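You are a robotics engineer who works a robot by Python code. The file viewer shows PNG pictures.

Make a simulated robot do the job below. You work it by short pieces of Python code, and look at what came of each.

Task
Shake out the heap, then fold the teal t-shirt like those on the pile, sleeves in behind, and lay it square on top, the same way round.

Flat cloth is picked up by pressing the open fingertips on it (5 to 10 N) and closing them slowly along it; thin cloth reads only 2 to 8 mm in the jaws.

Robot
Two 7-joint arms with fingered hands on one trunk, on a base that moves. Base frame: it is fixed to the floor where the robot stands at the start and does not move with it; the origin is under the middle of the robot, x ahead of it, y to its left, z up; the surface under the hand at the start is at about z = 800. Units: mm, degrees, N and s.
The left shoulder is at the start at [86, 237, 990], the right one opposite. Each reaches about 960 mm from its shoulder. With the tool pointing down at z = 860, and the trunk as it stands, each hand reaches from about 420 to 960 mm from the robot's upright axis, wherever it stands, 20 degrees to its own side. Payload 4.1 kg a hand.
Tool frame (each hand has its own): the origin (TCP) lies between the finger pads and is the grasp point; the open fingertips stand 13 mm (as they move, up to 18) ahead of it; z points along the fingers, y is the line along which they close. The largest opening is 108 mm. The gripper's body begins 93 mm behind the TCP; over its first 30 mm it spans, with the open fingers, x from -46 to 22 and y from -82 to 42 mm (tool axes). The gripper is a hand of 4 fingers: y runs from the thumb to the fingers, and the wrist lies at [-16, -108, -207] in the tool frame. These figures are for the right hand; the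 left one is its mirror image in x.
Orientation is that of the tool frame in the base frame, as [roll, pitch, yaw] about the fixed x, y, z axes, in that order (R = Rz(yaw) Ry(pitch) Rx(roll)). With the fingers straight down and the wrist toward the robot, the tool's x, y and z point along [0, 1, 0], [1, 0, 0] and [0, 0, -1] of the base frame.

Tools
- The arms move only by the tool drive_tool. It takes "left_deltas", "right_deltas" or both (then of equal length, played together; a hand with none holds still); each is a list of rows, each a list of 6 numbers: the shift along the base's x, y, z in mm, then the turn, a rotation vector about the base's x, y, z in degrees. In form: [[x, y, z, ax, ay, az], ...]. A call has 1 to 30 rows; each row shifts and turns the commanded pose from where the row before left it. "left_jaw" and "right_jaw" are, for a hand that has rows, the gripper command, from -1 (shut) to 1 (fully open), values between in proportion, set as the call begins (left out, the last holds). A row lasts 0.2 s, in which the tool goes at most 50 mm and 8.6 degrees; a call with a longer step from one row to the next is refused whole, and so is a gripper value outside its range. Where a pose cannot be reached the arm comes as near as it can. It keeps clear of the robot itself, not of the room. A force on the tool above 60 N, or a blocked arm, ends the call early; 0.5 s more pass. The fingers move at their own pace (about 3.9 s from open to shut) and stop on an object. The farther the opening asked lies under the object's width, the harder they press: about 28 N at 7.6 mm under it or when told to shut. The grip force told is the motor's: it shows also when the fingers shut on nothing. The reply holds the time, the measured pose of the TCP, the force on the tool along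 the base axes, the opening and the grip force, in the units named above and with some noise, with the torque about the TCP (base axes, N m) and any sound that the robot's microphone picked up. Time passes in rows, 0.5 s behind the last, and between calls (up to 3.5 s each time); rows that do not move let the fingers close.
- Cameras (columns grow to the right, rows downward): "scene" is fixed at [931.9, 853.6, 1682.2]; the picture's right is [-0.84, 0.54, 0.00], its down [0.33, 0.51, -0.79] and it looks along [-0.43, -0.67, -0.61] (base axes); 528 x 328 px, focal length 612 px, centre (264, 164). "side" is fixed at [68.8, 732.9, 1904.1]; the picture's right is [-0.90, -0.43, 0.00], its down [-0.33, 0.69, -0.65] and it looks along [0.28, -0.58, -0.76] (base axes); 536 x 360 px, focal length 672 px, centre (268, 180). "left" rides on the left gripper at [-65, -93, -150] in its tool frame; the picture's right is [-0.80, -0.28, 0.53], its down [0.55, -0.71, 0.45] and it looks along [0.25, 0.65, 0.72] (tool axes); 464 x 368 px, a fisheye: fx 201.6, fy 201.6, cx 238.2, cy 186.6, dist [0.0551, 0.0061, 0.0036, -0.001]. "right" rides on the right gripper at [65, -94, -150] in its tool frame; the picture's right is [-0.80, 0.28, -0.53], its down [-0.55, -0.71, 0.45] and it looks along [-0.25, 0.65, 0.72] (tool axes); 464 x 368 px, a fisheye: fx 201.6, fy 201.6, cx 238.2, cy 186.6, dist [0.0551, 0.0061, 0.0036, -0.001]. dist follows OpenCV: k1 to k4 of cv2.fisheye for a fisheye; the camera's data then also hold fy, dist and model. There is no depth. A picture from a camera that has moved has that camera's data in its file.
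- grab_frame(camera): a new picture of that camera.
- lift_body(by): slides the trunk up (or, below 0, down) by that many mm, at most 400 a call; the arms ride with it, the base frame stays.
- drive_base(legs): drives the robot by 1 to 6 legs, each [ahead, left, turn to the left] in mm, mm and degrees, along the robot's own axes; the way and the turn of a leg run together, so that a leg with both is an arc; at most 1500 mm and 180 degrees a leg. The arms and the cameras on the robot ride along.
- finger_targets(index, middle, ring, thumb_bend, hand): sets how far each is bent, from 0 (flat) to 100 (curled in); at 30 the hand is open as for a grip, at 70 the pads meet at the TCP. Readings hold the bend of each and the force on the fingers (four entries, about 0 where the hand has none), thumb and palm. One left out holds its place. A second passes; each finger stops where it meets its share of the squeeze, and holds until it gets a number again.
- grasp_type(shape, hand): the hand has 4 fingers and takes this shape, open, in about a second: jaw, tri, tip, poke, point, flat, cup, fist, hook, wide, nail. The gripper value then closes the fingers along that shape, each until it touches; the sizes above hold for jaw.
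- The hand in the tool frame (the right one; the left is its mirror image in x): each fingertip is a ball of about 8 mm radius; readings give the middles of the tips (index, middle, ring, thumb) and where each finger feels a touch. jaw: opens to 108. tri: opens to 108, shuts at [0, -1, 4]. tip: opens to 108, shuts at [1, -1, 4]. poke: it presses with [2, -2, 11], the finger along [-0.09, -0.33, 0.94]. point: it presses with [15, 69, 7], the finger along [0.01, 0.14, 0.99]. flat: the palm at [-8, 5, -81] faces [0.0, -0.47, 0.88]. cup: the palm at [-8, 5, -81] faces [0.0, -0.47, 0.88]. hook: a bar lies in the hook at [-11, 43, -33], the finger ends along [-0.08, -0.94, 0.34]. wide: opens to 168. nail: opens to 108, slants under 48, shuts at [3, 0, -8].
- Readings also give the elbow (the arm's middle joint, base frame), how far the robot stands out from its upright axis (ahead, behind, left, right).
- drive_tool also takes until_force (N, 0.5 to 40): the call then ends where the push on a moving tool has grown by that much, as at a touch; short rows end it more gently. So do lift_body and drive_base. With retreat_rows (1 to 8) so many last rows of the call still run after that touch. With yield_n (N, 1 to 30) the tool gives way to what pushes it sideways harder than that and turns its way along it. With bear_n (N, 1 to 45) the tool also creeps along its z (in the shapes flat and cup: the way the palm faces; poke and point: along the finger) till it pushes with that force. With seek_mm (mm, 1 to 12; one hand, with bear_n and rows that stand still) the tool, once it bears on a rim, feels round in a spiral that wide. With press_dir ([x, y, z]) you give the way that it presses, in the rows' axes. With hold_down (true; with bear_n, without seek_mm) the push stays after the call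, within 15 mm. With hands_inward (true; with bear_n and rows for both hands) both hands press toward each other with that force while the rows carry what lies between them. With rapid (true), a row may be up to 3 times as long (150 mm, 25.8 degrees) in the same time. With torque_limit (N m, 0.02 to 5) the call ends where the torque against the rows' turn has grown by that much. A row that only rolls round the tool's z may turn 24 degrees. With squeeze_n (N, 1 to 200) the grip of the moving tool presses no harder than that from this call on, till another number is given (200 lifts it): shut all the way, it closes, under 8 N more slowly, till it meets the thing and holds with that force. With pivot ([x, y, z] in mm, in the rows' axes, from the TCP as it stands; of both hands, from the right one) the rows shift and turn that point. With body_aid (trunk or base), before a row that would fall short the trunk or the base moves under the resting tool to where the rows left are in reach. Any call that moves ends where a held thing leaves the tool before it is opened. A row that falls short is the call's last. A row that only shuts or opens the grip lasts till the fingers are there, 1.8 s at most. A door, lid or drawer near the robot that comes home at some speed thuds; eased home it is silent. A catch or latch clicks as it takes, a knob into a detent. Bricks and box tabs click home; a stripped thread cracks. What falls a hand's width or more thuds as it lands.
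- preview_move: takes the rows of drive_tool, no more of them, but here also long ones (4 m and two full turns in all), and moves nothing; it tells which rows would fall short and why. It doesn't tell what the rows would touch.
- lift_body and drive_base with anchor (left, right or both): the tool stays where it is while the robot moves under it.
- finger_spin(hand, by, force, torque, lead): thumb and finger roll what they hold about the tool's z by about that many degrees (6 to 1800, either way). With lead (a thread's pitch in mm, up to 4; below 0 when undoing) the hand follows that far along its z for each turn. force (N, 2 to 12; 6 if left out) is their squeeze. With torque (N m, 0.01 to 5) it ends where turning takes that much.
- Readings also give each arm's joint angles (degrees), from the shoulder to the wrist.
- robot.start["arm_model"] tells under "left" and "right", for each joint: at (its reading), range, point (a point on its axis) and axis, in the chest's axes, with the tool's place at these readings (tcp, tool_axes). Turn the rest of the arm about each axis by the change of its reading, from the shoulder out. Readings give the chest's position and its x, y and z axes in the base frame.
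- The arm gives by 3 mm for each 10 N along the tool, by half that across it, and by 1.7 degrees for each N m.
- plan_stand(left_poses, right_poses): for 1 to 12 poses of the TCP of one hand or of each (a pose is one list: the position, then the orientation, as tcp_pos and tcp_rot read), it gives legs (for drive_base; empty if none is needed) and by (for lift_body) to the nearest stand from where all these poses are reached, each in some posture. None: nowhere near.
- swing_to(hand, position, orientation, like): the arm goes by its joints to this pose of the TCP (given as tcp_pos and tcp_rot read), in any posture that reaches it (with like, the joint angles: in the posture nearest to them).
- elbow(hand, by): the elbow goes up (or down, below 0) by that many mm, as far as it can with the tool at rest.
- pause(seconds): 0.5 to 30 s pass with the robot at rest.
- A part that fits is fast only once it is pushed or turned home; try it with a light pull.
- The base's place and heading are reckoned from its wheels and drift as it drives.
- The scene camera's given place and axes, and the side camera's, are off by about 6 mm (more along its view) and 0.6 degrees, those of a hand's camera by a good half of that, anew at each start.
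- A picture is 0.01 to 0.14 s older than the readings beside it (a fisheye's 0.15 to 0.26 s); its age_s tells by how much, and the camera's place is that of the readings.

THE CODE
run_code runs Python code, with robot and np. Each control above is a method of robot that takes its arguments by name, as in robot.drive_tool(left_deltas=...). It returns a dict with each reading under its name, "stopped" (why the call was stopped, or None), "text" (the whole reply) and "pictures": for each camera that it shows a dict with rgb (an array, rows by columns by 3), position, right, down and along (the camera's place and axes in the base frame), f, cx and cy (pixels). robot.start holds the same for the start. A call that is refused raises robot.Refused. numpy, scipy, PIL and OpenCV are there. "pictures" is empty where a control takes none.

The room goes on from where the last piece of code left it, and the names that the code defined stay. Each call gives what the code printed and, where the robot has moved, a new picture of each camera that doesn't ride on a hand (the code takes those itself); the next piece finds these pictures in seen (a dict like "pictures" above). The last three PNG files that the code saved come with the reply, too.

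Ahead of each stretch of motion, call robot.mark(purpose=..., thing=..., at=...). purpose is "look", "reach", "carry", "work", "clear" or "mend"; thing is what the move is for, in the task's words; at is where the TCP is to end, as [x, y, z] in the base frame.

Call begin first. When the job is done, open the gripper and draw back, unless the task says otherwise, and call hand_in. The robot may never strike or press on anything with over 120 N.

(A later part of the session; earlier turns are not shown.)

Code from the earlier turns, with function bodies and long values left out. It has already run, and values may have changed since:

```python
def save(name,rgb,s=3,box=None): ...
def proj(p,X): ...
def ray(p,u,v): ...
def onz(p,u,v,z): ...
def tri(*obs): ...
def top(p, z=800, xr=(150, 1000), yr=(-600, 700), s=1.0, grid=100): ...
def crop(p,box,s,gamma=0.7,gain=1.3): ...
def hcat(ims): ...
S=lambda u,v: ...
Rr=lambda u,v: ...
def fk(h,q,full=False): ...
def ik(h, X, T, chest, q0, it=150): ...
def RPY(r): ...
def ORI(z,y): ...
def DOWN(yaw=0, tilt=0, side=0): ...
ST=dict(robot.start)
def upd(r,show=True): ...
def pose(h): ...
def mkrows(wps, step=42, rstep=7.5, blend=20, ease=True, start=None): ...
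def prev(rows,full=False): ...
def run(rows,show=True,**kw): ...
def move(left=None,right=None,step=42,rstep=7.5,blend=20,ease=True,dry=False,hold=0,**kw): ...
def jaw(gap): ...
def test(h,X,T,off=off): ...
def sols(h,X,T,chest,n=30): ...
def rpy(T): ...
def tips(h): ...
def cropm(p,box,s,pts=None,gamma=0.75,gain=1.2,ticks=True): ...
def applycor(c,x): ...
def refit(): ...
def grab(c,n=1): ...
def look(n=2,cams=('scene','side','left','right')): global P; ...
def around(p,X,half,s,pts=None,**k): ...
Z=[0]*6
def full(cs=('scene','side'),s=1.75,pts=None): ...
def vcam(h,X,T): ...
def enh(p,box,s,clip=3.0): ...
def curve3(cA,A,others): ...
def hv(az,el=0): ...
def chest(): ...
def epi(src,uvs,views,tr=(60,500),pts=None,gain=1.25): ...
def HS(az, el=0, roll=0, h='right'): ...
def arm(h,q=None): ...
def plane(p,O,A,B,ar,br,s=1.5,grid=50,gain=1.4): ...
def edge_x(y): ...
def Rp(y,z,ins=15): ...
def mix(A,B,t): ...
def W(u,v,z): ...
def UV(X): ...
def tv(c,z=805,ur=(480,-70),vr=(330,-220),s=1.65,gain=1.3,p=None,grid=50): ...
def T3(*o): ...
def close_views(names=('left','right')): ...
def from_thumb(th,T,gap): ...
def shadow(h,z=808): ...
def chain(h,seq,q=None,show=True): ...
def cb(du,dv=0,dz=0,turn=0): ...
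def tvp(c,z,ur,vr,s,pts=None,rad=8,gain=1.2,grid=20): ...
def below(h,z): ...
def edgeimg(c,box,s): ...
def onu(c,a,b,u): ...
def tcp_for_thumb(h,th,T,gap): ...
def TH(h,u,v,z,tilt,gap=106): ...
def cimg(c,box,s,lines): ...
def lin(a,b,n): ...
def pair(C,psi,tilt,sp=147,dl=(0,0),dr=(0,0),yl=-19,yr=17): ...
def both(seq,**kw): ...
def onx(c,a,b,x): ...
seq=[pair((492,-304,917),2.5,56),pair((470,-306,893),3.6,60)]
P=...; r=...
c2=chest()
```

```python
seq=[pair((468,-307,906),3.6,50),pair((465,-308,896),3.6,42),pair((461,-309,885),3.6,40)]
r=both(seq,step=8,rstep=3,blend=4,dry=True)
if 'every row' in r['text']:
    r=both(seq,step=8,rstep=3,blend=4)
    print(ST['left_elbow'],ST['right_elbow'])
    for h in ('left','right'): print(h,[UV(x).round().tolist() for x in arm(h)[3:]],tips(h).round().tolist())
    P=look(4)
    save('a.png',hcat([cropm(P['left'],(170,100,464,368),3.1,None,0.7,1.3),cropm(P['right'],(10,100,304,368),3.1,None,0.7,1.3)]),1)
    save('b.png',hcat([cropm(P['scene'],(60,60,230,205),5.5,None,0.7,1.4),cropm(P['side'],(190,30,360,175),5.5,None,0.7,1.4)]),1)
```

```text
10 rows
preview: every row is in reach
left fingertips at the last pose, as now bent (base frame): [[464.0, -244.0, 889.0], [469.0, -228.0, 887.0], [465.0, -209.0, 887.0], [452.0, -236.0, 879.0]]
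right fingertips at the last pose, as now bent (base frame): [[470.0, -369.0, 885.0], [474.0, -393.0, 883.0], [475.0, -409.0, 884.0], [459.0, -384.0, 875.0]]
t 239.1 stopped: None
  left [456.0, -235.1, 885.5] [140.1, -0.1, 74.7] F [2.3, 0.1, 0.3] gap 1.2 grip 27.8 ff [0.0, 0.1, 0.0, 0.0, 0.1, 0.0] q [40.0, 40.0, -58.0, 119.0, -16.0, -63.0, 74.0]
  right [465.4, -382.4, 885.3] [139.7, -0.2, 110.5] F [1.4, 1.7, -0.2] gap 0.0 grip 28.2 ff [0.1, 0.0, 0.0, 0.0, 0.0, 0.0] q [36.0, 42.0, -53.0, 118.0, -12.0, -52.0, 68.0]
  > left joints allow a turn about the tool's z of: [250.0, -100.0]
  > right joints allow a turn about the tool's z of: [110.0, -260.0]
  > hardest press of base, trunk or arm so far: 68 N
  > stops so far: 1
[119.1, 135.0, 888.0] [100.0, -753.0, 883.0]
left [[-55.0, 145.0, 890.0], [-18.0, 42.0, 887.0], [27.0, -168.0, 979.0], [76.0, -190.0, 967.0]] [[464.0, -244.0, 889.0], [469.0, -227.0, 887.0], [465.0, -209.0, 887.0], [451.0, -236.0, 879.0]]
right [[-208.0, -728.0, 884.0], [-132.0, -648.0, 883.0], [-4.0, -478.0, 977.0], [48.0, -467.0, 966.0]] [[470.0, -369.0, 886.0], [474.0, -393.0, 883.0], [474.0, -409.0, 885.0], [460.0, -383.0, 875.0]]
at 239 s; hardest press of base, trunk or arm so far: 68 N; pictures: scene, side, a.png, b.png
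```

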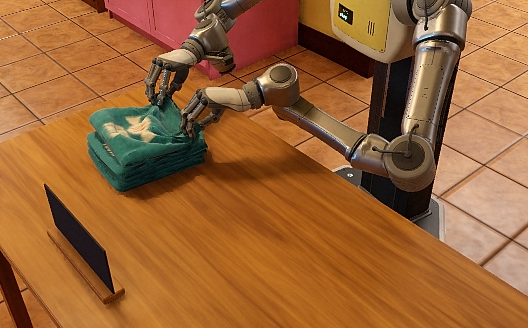

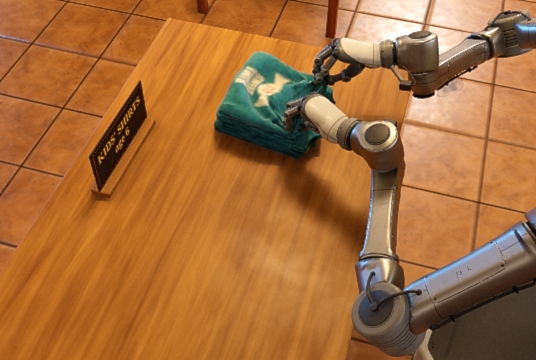

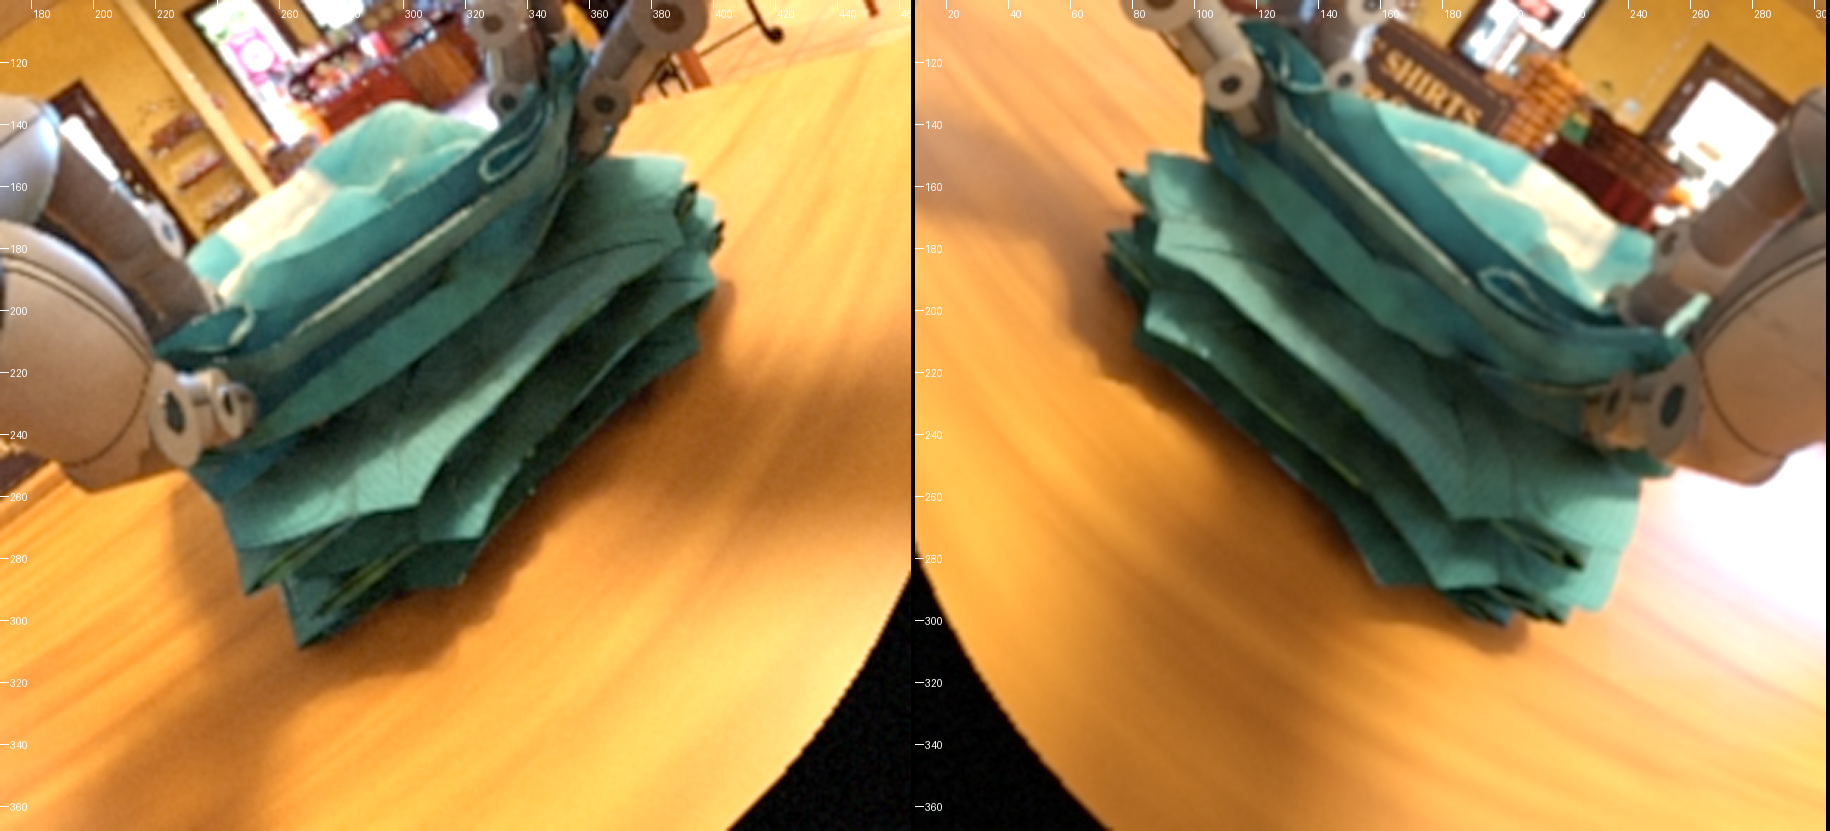

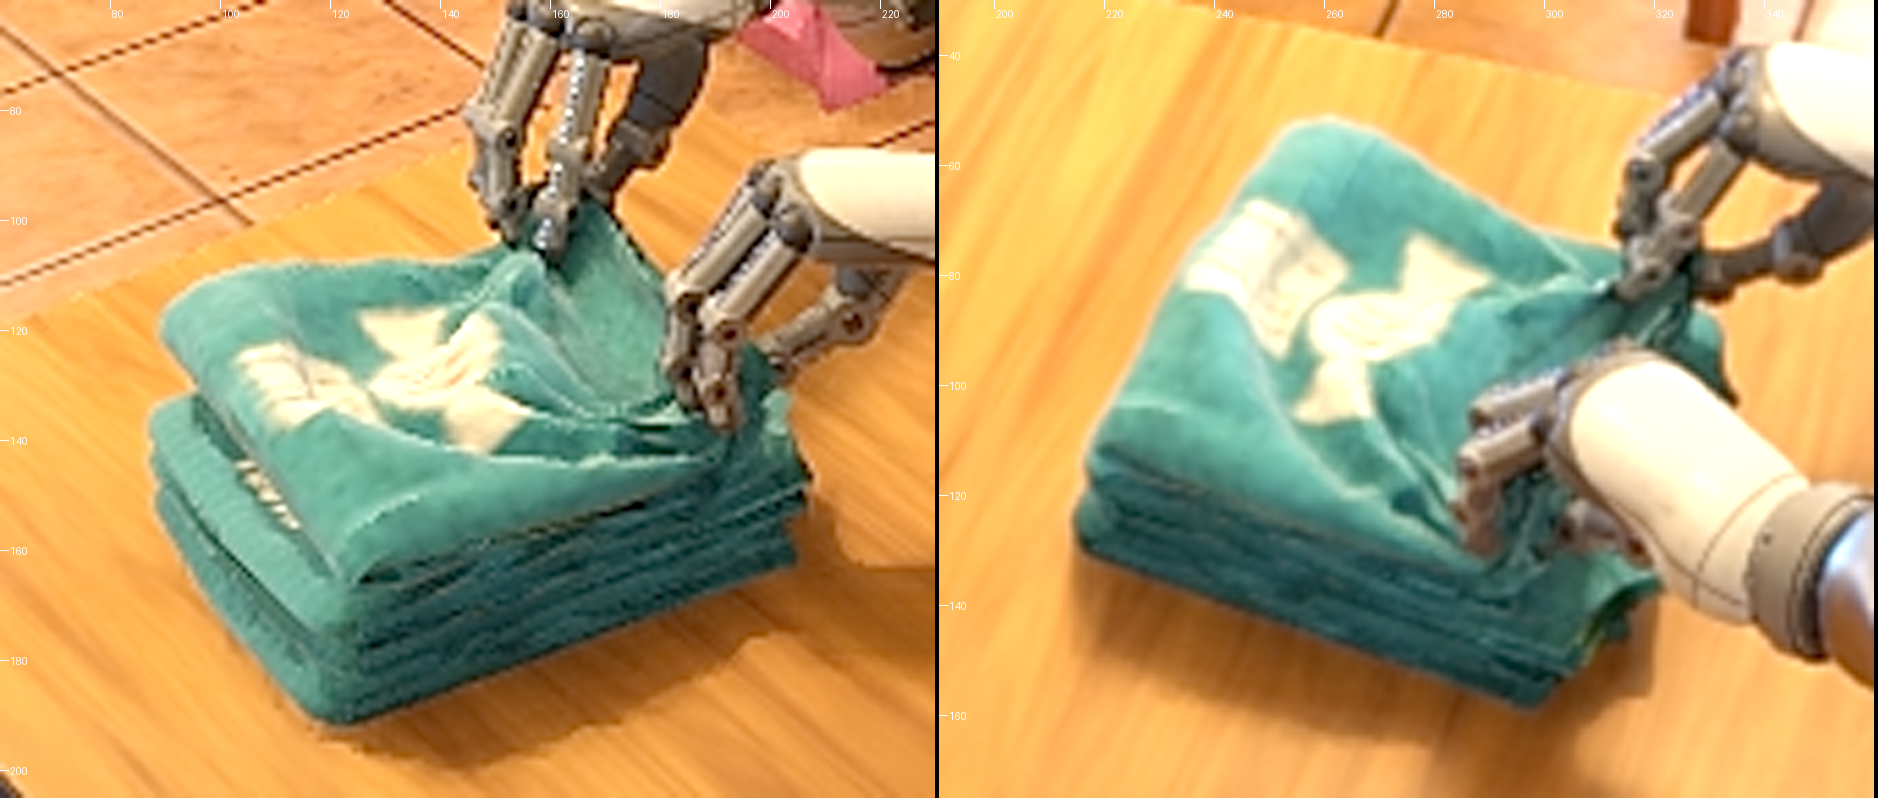

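```python
robot.mark(purpose='clear',thing='folded teal t-shirt on the pile',at=[375.,-232.,900.])
r=run({'left':[Z]*3,'right':[Z]*3},left_jaw=jaw(24),right_jaw=jaw(24),show=False)
print(ST['left_finger_gap'],ST['right_finger_gap'],ST['left_grip_force'],ST['right_grip_force'])
seq=[pair((415,-312,886),3.6,40,sp=153),pair((375,-314,900),3.6,38,sp=160)]
r=both(seq,step=10,rstep=3,blend=6,dry=True)
if 'every row' in r['text']:
    r=both(seq,step=10,rstep=3,blend=6,left_jaw=jaw(34),right_jaw=jaw(34))
    P=look(5)
    save('a.png',hcat([cropm(P['left'],(170,100,464,368),3.1,None,0.7,1.3),cropm(P['right'],(10,100,304,368),3.1,None,0.7,1.3)]),1)
    save('b.png',hcat([cropm(P['scene'],(60,60,230,205),5.5,None,0.7,1.4),cropm(P['side'],(190,30,360,175),5.5,None,0.7,1.4)]),1)
    save('c.png',hcat([top(P[c],885,(380,700),(-450,-150),3.0,50) for c in ('scene','side')]),1)
```

```text
20.0 20.8 2.5 2.9
11 rows
preview: every row is in reach
left fingertips at the last pose, as now bent (base frame): [[383.0, -247.0, 907.0], [388.0, -229.0, 909.0], [389.0, -211.0, 909.0], [362.0, -234.0, 891.0]]
right fingertips at the last pose, as now bent (base frame): [[392.0, -381.0, 908.0], [398.0, -398.0, 908.0], [402.0, -416.0, 910.0], [374.0, -395.0, 895.0]]
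t 243.5 stopped: None
  left [370.4, -234.5, 899.7] [141.6, 0.2, 74.7] F [2.4, -0.1, 0.6] gap 35.2 grip 0.0 ff [0.0, 0.1, 0.0, 0.0, 0.0, 0.1] q [36.0, 41.0, -60.0, 134.0, -18.0, -76.0, 71.0]
  right [379.7, -394.6, 900.1] [142.1, 0.2, 110.8] F [1.1, 0.4, -2.4] gap 35.6 grip 0.1 ff [0.0, 0.1, 0.1, 0.0, 0.1, 0.1] q [32.0, 46.0, -54.0, 134.0, -11.0, -64.0, 67.0]
  > left joints allow a turn about the tool's z of: [120.0, -80.0]
  > right joints allow a turn about the tool's z of: [90.0, -240.0]
  > hardest press of base, trunk or arm so far: 68 N
  > stops so far: 1
at 243 s; hardest press of base, trunk or arm so far: 68 N; pictures: scene, side, a.png, b.png, c.png
```

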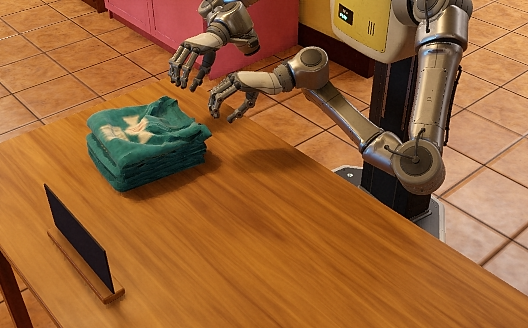

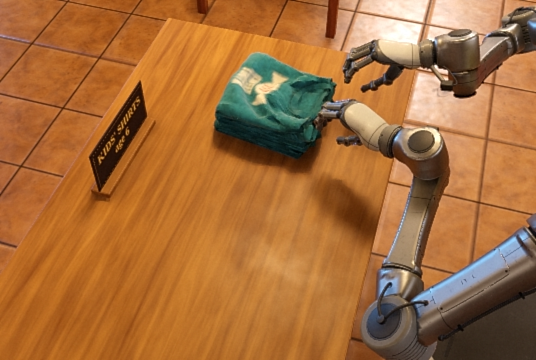

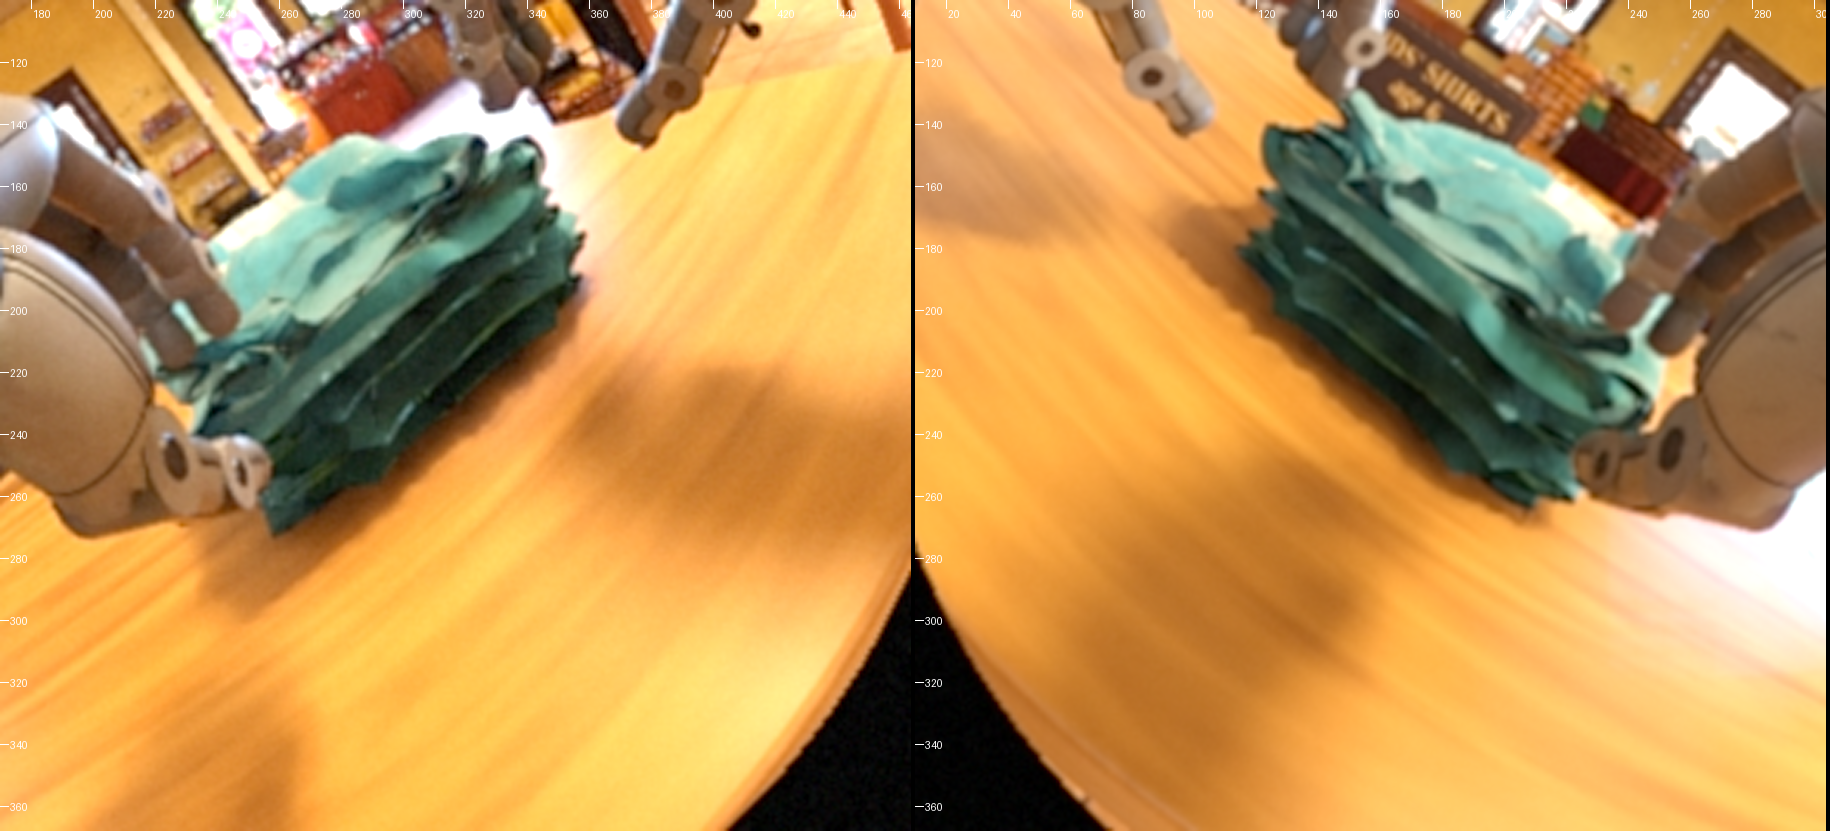

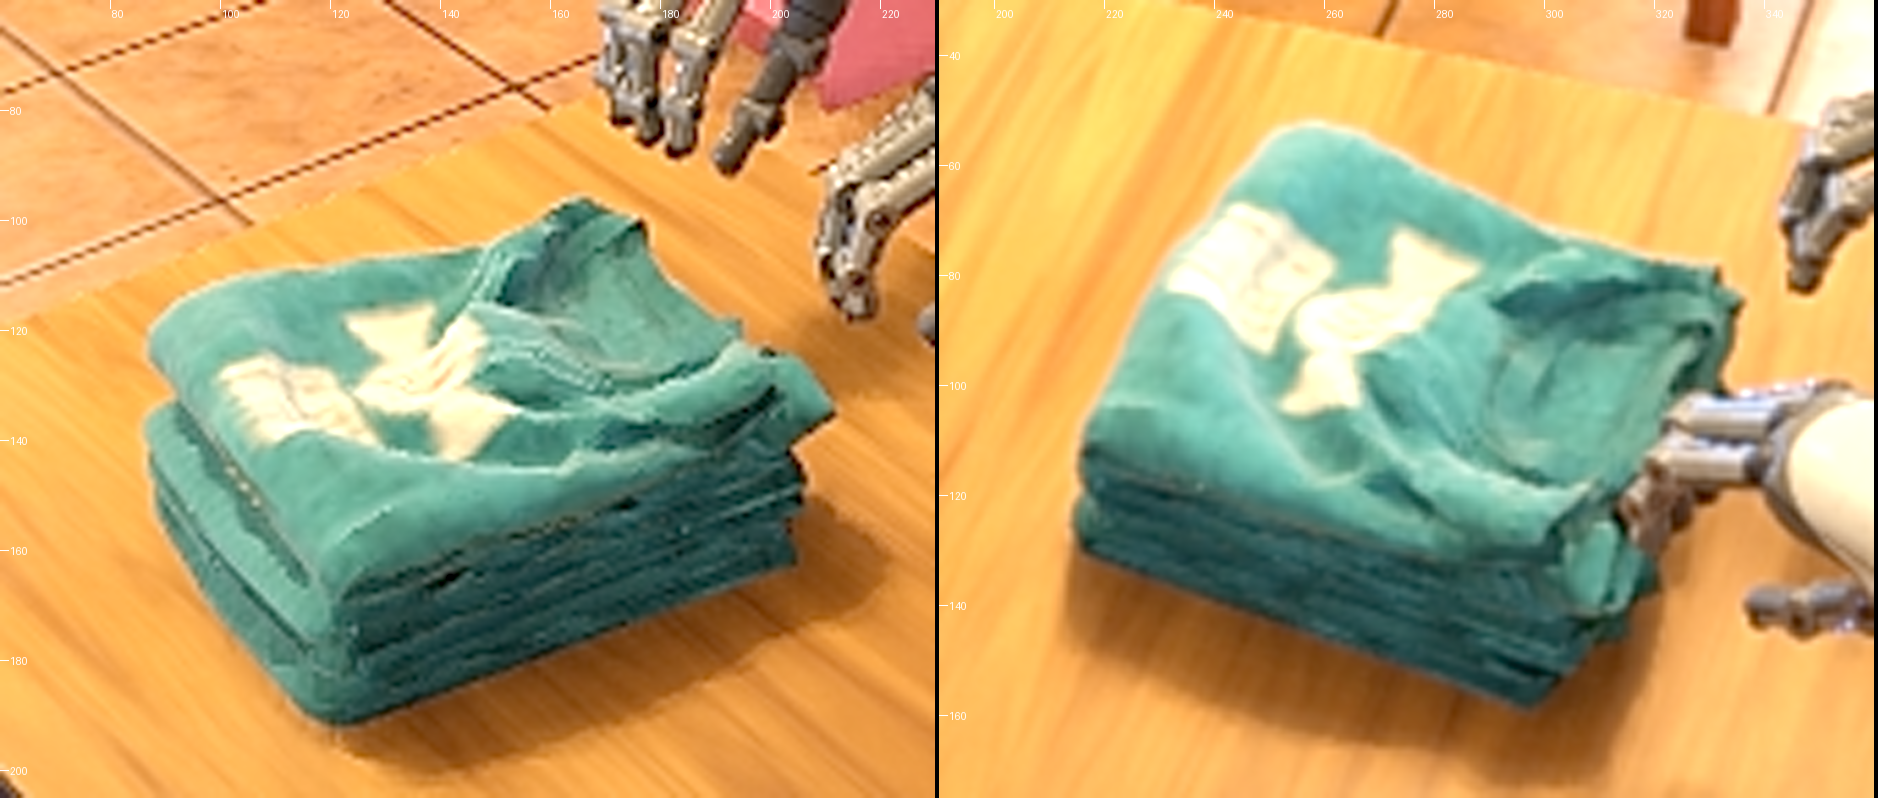

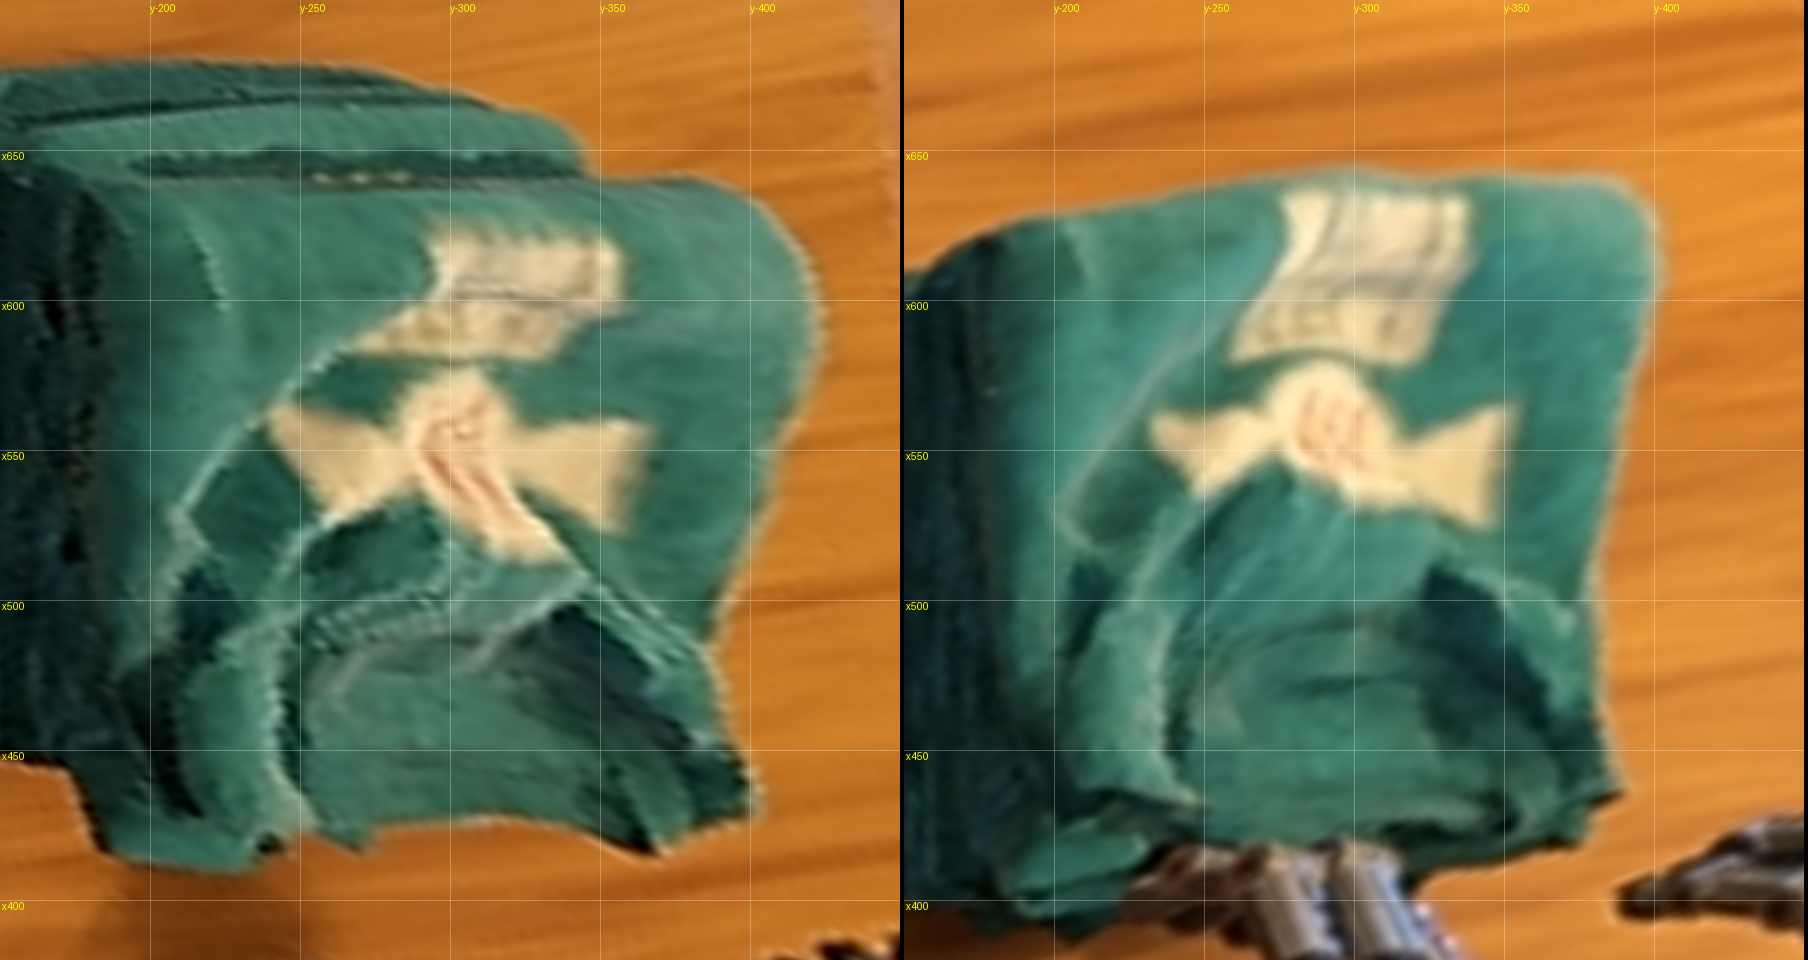

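```python
P=look(10)
save('a.png',hcat([cropm(P['left'],(205,130,370,280),5.6,None,0.85,1.25),cropm(P['right'],(105,120,270,270),5.6,None,0.85,1.25)]),1)
save('b.png',hcat([cropm(P['scene'],(80,85,220,200),6.7,None,0.85,1.4),cropm(P['side'],(205,45,345,165),6.7,None,0.85,1.4)]),1)
```

```text
at 243 s; hardest press of base, trunk or arm so far: 68 N; pictures: a.png, b.png
```

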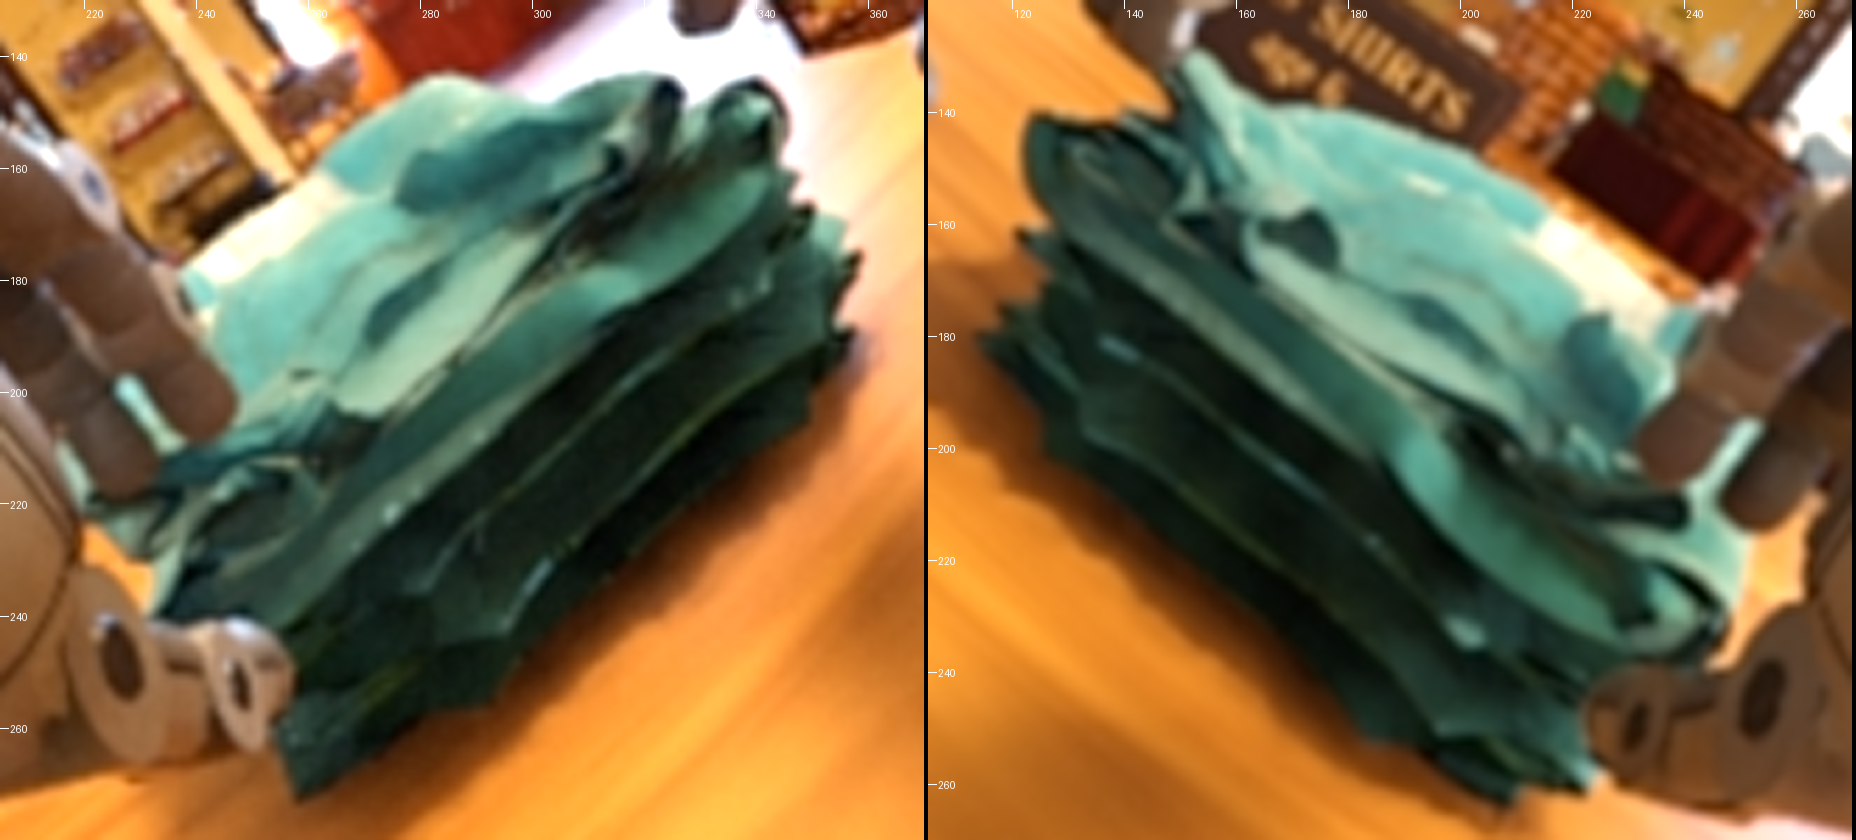

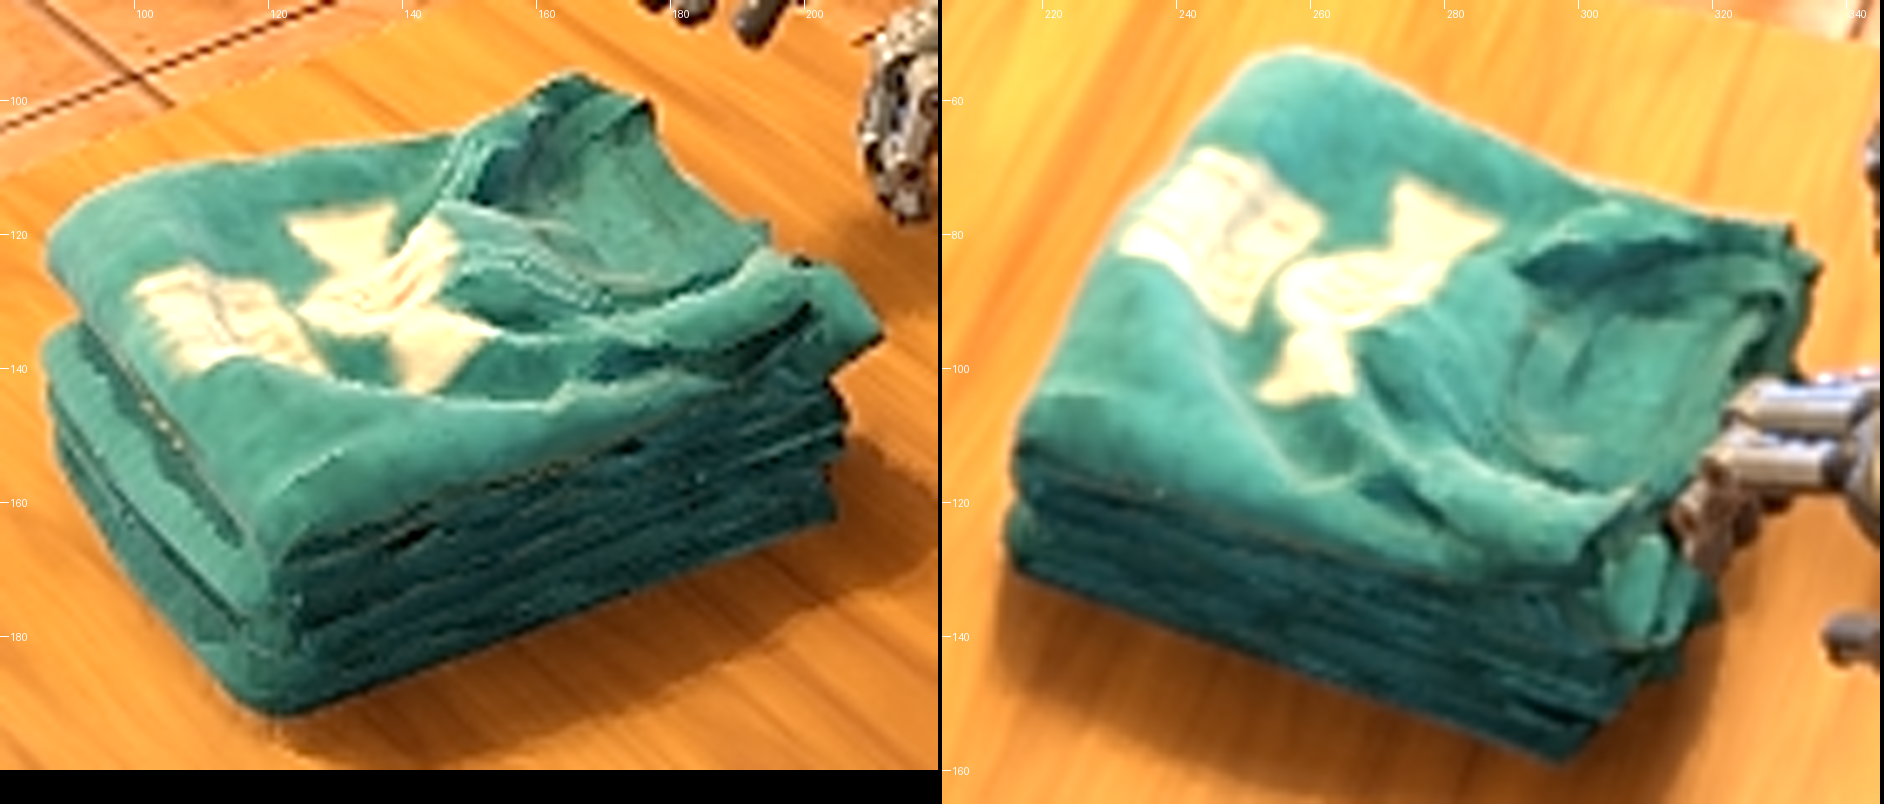

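```python
def t3(n,*o):
    X,e=tri(*[(P[c],u,v) for c,u,v in o]); print(n,X,[x.round(1).tolist() for x in e]); return X
print('hand cams')
t3('R corner',('left',323,145),('right',240,209))
t3('R neck',('left',315,158),('right',217,198))
t3('L neck',('left',266,198),('right',163,163))
t3('L corner',('left',236,211),('right',152,130))
t3('hem R',('left',343,149),('right',246,232))
t3('hem L',('left',232,239),('right',124,141))
t3('pile2 L neck',('left',279,236),('right',136,181))
t3('pile3 L neck',('left',295,243),('right',132,194))
t3('pile2 R neck',('left',343,181),('right',203,235))
print('fixed cams')
t3('wing R far',('scene',123,117),('side',273,72))
t3('wing R near',('scene',138,116),('side',288,78))
t3('wing L far',('scene',143,144),('side',252,105))
t3('wing L near',('scene',154,135),('side',267,104))
t3('text far R',('scene',100,127),('side',244,68))
t3('text far L',('scene',107,140),('side',232,82))
t3('ridge',('scene',146,118),('side',280,87))
t3('L corner',('scene',194,123),('side',308,118))
t3('R corner',('scene',166,96),('side',331,78))
t3('far R',('scene',90,118),('side',256,53))
t3('far L',('scene',121,166),('side',217,108))
print(P['left']['position'],P['right']['position'])
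for c,a,b,xs in [('left',283,143,(600,630)),('left',262,160,(600,630)),('right',200,147,(530,600,630)),('right',175,140,(480,530,600))]:
    print(c,a,b,[onx(c,a,b,x).tolist() for x in xs])
```

```text
hand cams
R corner [ 444.6 -384.4  896.3] [[-1.1, -1.4], [-1.2, 1.5]]
R neck [ 426.6 -355.6  894. ] [[-1.1, -1.4], [-1.2, 1.5]]
L neck [ 422.2 -274.7  889.5] [[0.8, 1.0], [0.7, -0.9]]
L corner [ 415.1 -237.8  908. ] [[-2.7, -4.0], [-2.9, 3.2]]
hem R [ 443.5 -408.2  875.7] [[-1.9, -2.5], [-2.3, 2.7]]
hem L [ 407.2 -214.7  880.5] [[0.1, 0.2], [0.1, -0.1]]
pile2 L neck [ 411.5 -259.7  847.7] [[-0.6, -0.8], [-0.6, 0.7]]
pile3 L neck [ 401.2 -269.6  834.1] [[-1.4, -1.8], [-1.5, 1.6]]
pile2 R neck [ 419.1 -369.7  848.4] [[-1.4, -1.7], [-1.5, 1.8]]
fixed cams
wing R far [ 562.6 -343.4  896.6] [[0.9, 1.3], [0.0, -1.7]]
wing R near [ 526.2 -346.9  886.8] [[0.4, 0.5], [0.0, -0.7]]
wing L far [ 562.2 -234.4  884.8] [[0.7, 1.0], [0.0, -1.3]]
wing L near [ 530.3 -244.3  891.8] [[0.6, 0.8], [0.0, -1.1]]
text far R [ 625.5 -321.1  903.3] [[1.3, 1.7], [-0.0, -2.1]]
text far L [ 629.7 -269.5  899.7] [[1.2, 1.6], [-0.0, -1.9]]
ridge [ 523.5 -296.8  904.6] [[1.1, 1.5], [0.0, -2.0]]
L corner [ 431.3 -241.8  891.4] [[0.1, 0.2], [0.0, -0.3]]
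R corner [ 435.3 -382.4  894. ] [[0.4, 0.6], [0.0, -0.8]]
far R [ 628.  -388.1  894.2] [[0.6, 0.9], [-0.0, -1.1]]
far L [ 631.  -198.8  875.9] [[0.4, 0.6], [0.0, -0.8]]
[ 192.  -253.6  959.5] [ 200.7 -392.1  961.2]
left 283 143 [[600.0, -388.6, 910.2], [630.0, -398.5, 906.6]]
left 262 160 [[600.0, -330.4, 907.9], [630.0, -336.1, 904.1]]
right 200 147 [[530.0, -261.2, 918.4], [600.0, -233.4, 909.3], [630.0, -221.4, 905.4]]
right 175 140 [[480.0, -239.7, 909.8], [530.0, -212.4, 900.7], [600.0, -174.3, 887.8]]
at 243 s; hardest press of base, trunk or arm so far: 68 N; pictures: none, as the robot has not moved
```

```python
robot.mark(purpose='reach',thing='top of the folded teal t-shirt, to pat it flat',at=[550.,-255.,845.])
upd(robot.grasp_type(shape='flat',hand='left'),False); upd(robot.grasp_type(shape='flat',hand='right'))
print(ST['left_fingertips'],ST['right_fingertips'])
c2=chest()
for tilt in (26,):
  for h,i in (('left',0),('right',1)):
    S=[pair((440,-312,890),3.6,32,sp=140),pair((550,-312,860),3.6,tilt,sp=118),pair((550,-312,803),3.6,tilt,sp=118)]
    qs=chain(h,[s[i]+(c2,) for s in S])
    for q in qs: print('   ',[UV(x).round().tolist() for x in arm(h,q)[3:]])
    X,T=S[-1][i]; s=1 if h=='right' else -1
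    print('tips',(X+np.array(ST[h+'_fingertips'])@T.T).round().tolist(),'palm',(X+T@[-8*s,5,-81]).round(),'cam',(X+T@[65*s,-94,-150]).round())
P=look(2)
save('a.png',hcat([cropm(P['scene'],(130,10,330,150),4.6,None,0.8,1.3),cropm(P['side'],(290,10,490,180),4.2,None,0.8,1.3)]),1)
```

```text
t 245.3 stopped: None
  left [370.4, -234.5, 899.8] [141.6, 0.2, 74.7] F [2.5, -0.1, 0.5] gap 0.0 grip 0.1 ff [0.0, 0.0, 0.0, 0.1, 0.1, 0.0] q [36.0, 41.0, -60.0, 134.0, -18.0, -76.0, 71.0]
  right [379.8, -394.5, 900.3] [142.1, 0.2, 110.8] F [1.2, 0.3, -2.4] gap 103.6 grip 0.1 ff [0.1, 0.1, 0.1, 0.1, 0.0, 0.0] q [32.0, 46.0, -54.0, 134.0, -11.0, -64.0, 67.0]
  > hardest press of base, trunk or arm so far: 68 N
  > stops so far: 1
[[-12.6, 104.2, -26.7], [11.5, 110.9, -16.4], [34.7, 106.1, -25.7], [-13.4, 54.1, -30.1]] [[12.8, 99.4, -21.2], [-11.8, 107.4, -13.7], [-34.3, 99.4, -21.0], [13.1, 50.6, -26.7]]
left [ 198.8 -276.6  890. ] [43.0, 40.0, -58.0, 123.0, -4.0, -71.0, 69.0] 0.0 0.0
left [ 306.4 -304.8  860. ] [52.0, 35.0, -58.0, 100.0, 8.0, -59.0, 65.0] 0.0 0.0
left [ 306.4 -304.8  803. ] [47.0, 32.0, -59.0, 95.0, 2.0, -54.0, 67.0] 0.1 0.0
    [[-40.0, 136.0, 903.0], [-12.0, 29.0, 907.0], [22.0, -179.0, 1008.0], [68.0, -200.0, 988.0]]
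    [[-1.0, 87.0, 931.0], [51.0, -9.0, 926.0], [142.0, -213.0, 999.0], [187.0, -233.0, 974.0]]
    [[-19.0, 82.0, 901.0], [38.0, -10.0, 885.0], [142.0, -213.0, 942.0], [187.0, -233.0, 917.0]]
tips [[622.0, -287.0, 873.0], [639.0, -267.0, 866.0], [637.0, -242.0, 873.0], [577.0, -275.0, 854.0]] palm [ 519. -237.  878.] cam [ 384. -276.  897.]
right [ 185.6 -416.   890. ] [41.0, 44.0, -54.0, 123.0, 1.0, -62.0, 65.0] 0.2 0.0
right [ 295.3 -422.3  860. ] [51.0, 39.0, -57.0, 100.0, 13.0, -52.0, 59.0] 0.0 0.0
right [ 295.3 -422.3  803. ] [46.0, 36.0, -58.0, 95.0, 7.0, -47.0, 60.0] 0.1 0.0
    [[-193.0, -738.0, 910.0], [-124.0, -652.0, 913.0], [-9.0, -472.0, 1008.0], [42.0, -462.0, 989.0]]
    [[-133.0, -701.0, 938.0], [-48.0, -630.0, 932.0], [114.0, -476.0, 999.0], [162.0, -466.0, 974.0]]
    [[-148.0, -688.0, 906.0], [-59.0, -623.0, 890.0], [114.0, -476.0, 942.0], [162.0, -466.0, 917.0]]
tips [[624.0, -331.0, 866.0], [643.0, -350.0, 862.0], [641.0, -375.0, 865.0], [581.0, -347.0, 849.0]] palm [ 527. -389.  878.] cam [ 390. -363.  897.]
at 245 s; hardest press of base, trunk or arm so far: 68 N; pictures: scene, side, a.png
```

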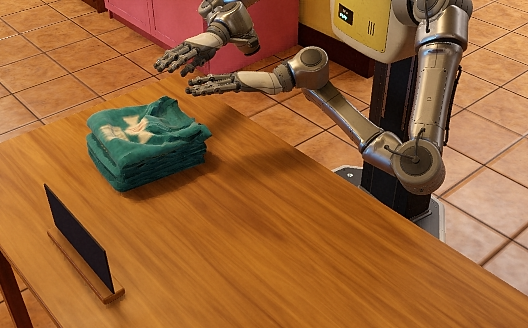

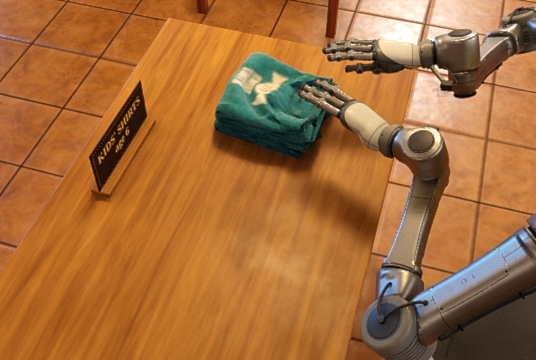

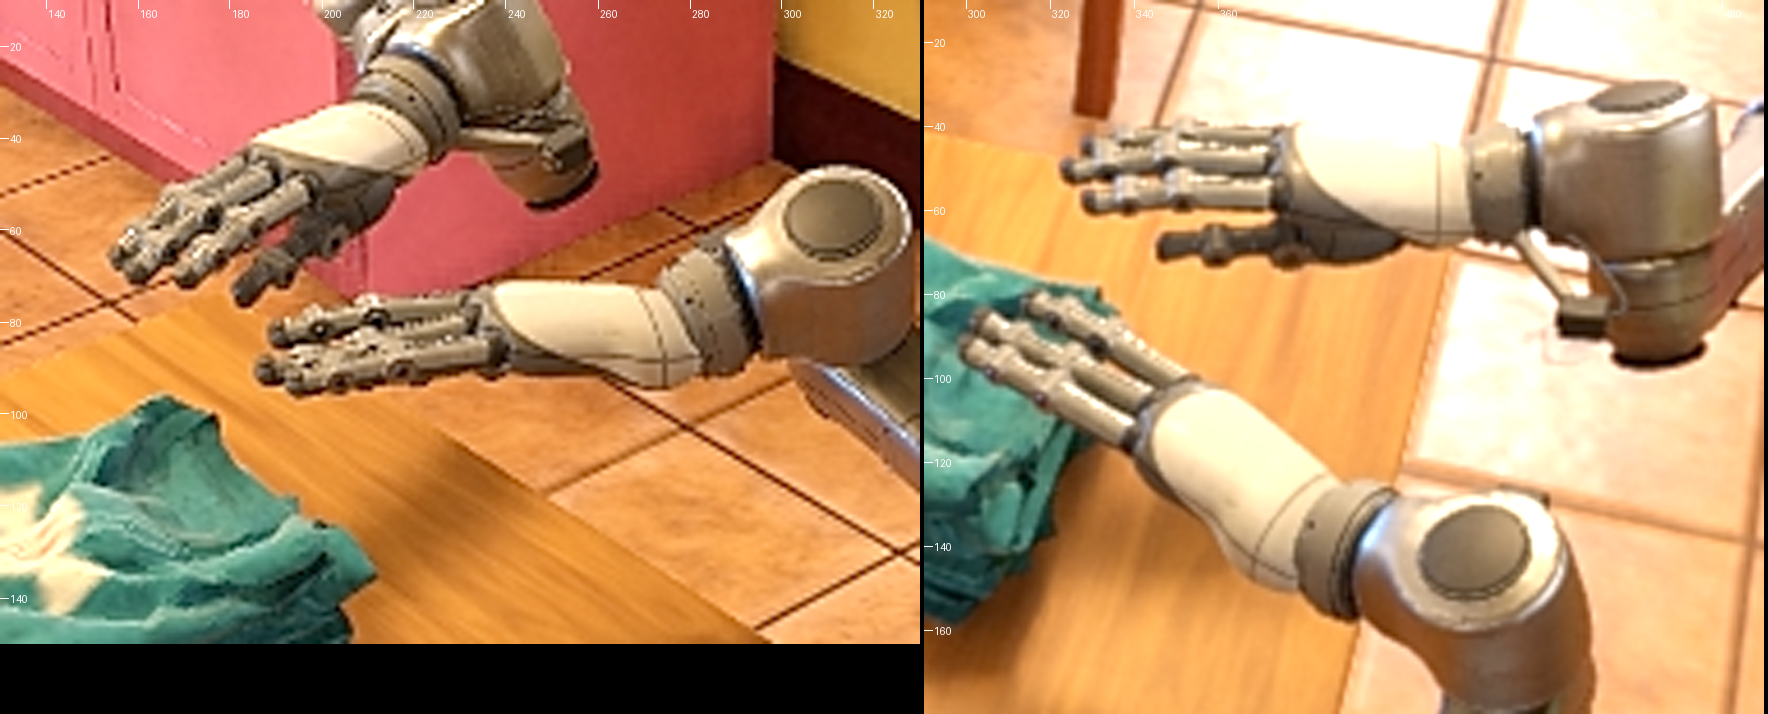

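```python
P=look(3)
for h in ('left','right'):
    print(h, pose(h))
    print(np.round(tips(h),0))
    print(np.round(arm(h)[5],0))
a=cropm(P['scene'],(60,60,230,205),4)
b=cropm(P['side'],(190,30,360,175),4)
save('now.png',hcat([a,b]),1)
```

```text
left (array([ 370.4, -234.5,  899.8]), array([[ 0.26387144,  0.75648947,  0.59841085],
       [ 0.96455154, -0.20470422, -0.1665428 ],
       [-0.00349065,  0.621144  , -0.78368868]]))
[[ 430. -264.  985.]
 [ 448. -243.  981.]
 [ 444. -218.  986.]
 [ 390. -253.  957.]]
[ 165. -162.  998.]
right (array([ 379.8, -394.5,  900.3]), array([[-0.3551048 ,  0.73689462,  0.57522769],
       [ 0.93481998,  0.28221376,  0.21556205],
       [-0.00349065,  0.61428146, -0.78907928]]))
[[ 436. -359.  978.]
 [ 455. -378.  977.]
 [ 453. -403.  978.]
 [ 397. -374.  952.]]
[ 185. -485. 1000.]
at 245 s; hardest press of base, trunk or arm so far: 68 N; pictures: now.png
```

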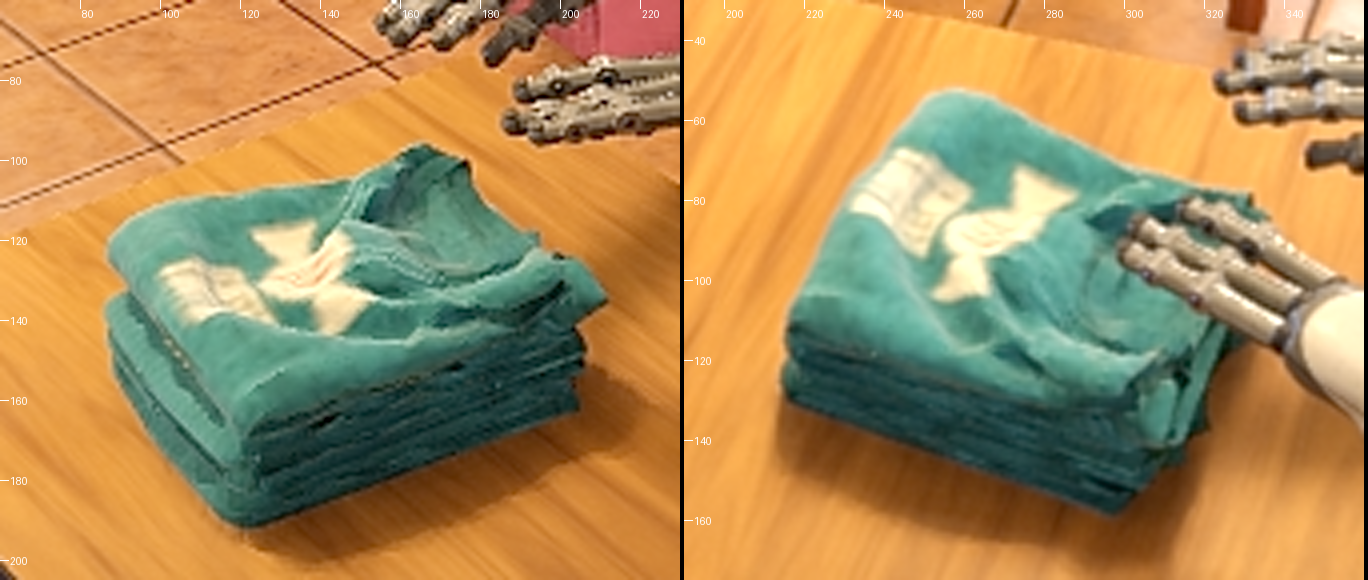

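```python
print(P.keys())
save('a.png',hcat([P['scene']['rgb'],P['side']['rgb']]),1)
import PIL.Image as I
L=robot.grab_frame(camera='left')['pictures']['left']; R=robot.grab_frame(camera='right')['pictures']['right']
im=np.hstack([L['rgb'],R['rgb']])
I.fromarray(im).resize((im.shape[1]*3//2,im.shape[0]*3//2),I.LANCZOS).save('b.png')
print(ST.keys())
```

```text
dict_keys(['scene', 'side', 'left', 'right'])
dict_keys(['stopped', 'text', 'time', 'left_tcp_pos', 'left_tcp_rot', 'left_force', 'left_torque', 'left_finger_gap', 'left_grip_force', 'left_shape', 'left_bend', 'left_finger forces', 'left_fingertips', 'left_joint angles', 'left_elbow', 'right_tcp_pos', 'right_tcp_rot', 'right_force', 'right_torque', 'right_finger_gap', 'right_grip_force', 'right_shape', 'right_bend', 'right_finger forces', 'right_fingertips', 'right_joint angles', 'right_elbow', 'trunk travel left (down, up)', 'robot x, y, heading', 'stands out', 'chest position', 'chest axes', 'pictures', 'arm_model', "right joints allow a turn about the tool's z of", 'right_touch', 'stopped in row 6 (right hand)', 'left_mean force', 'right_mean force', "left joints allow a turn about the tool's z of", 'left_touch', 'the left forearm leant on something, up to 68 N', 'hardest press of base, trunk or arm so far', 'stops so far', 'stopped in row 9 (left hand)'])
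at 245 s; hardest press of base, trunk or arm so far: 68 N; pictures: a.png, b.png
```

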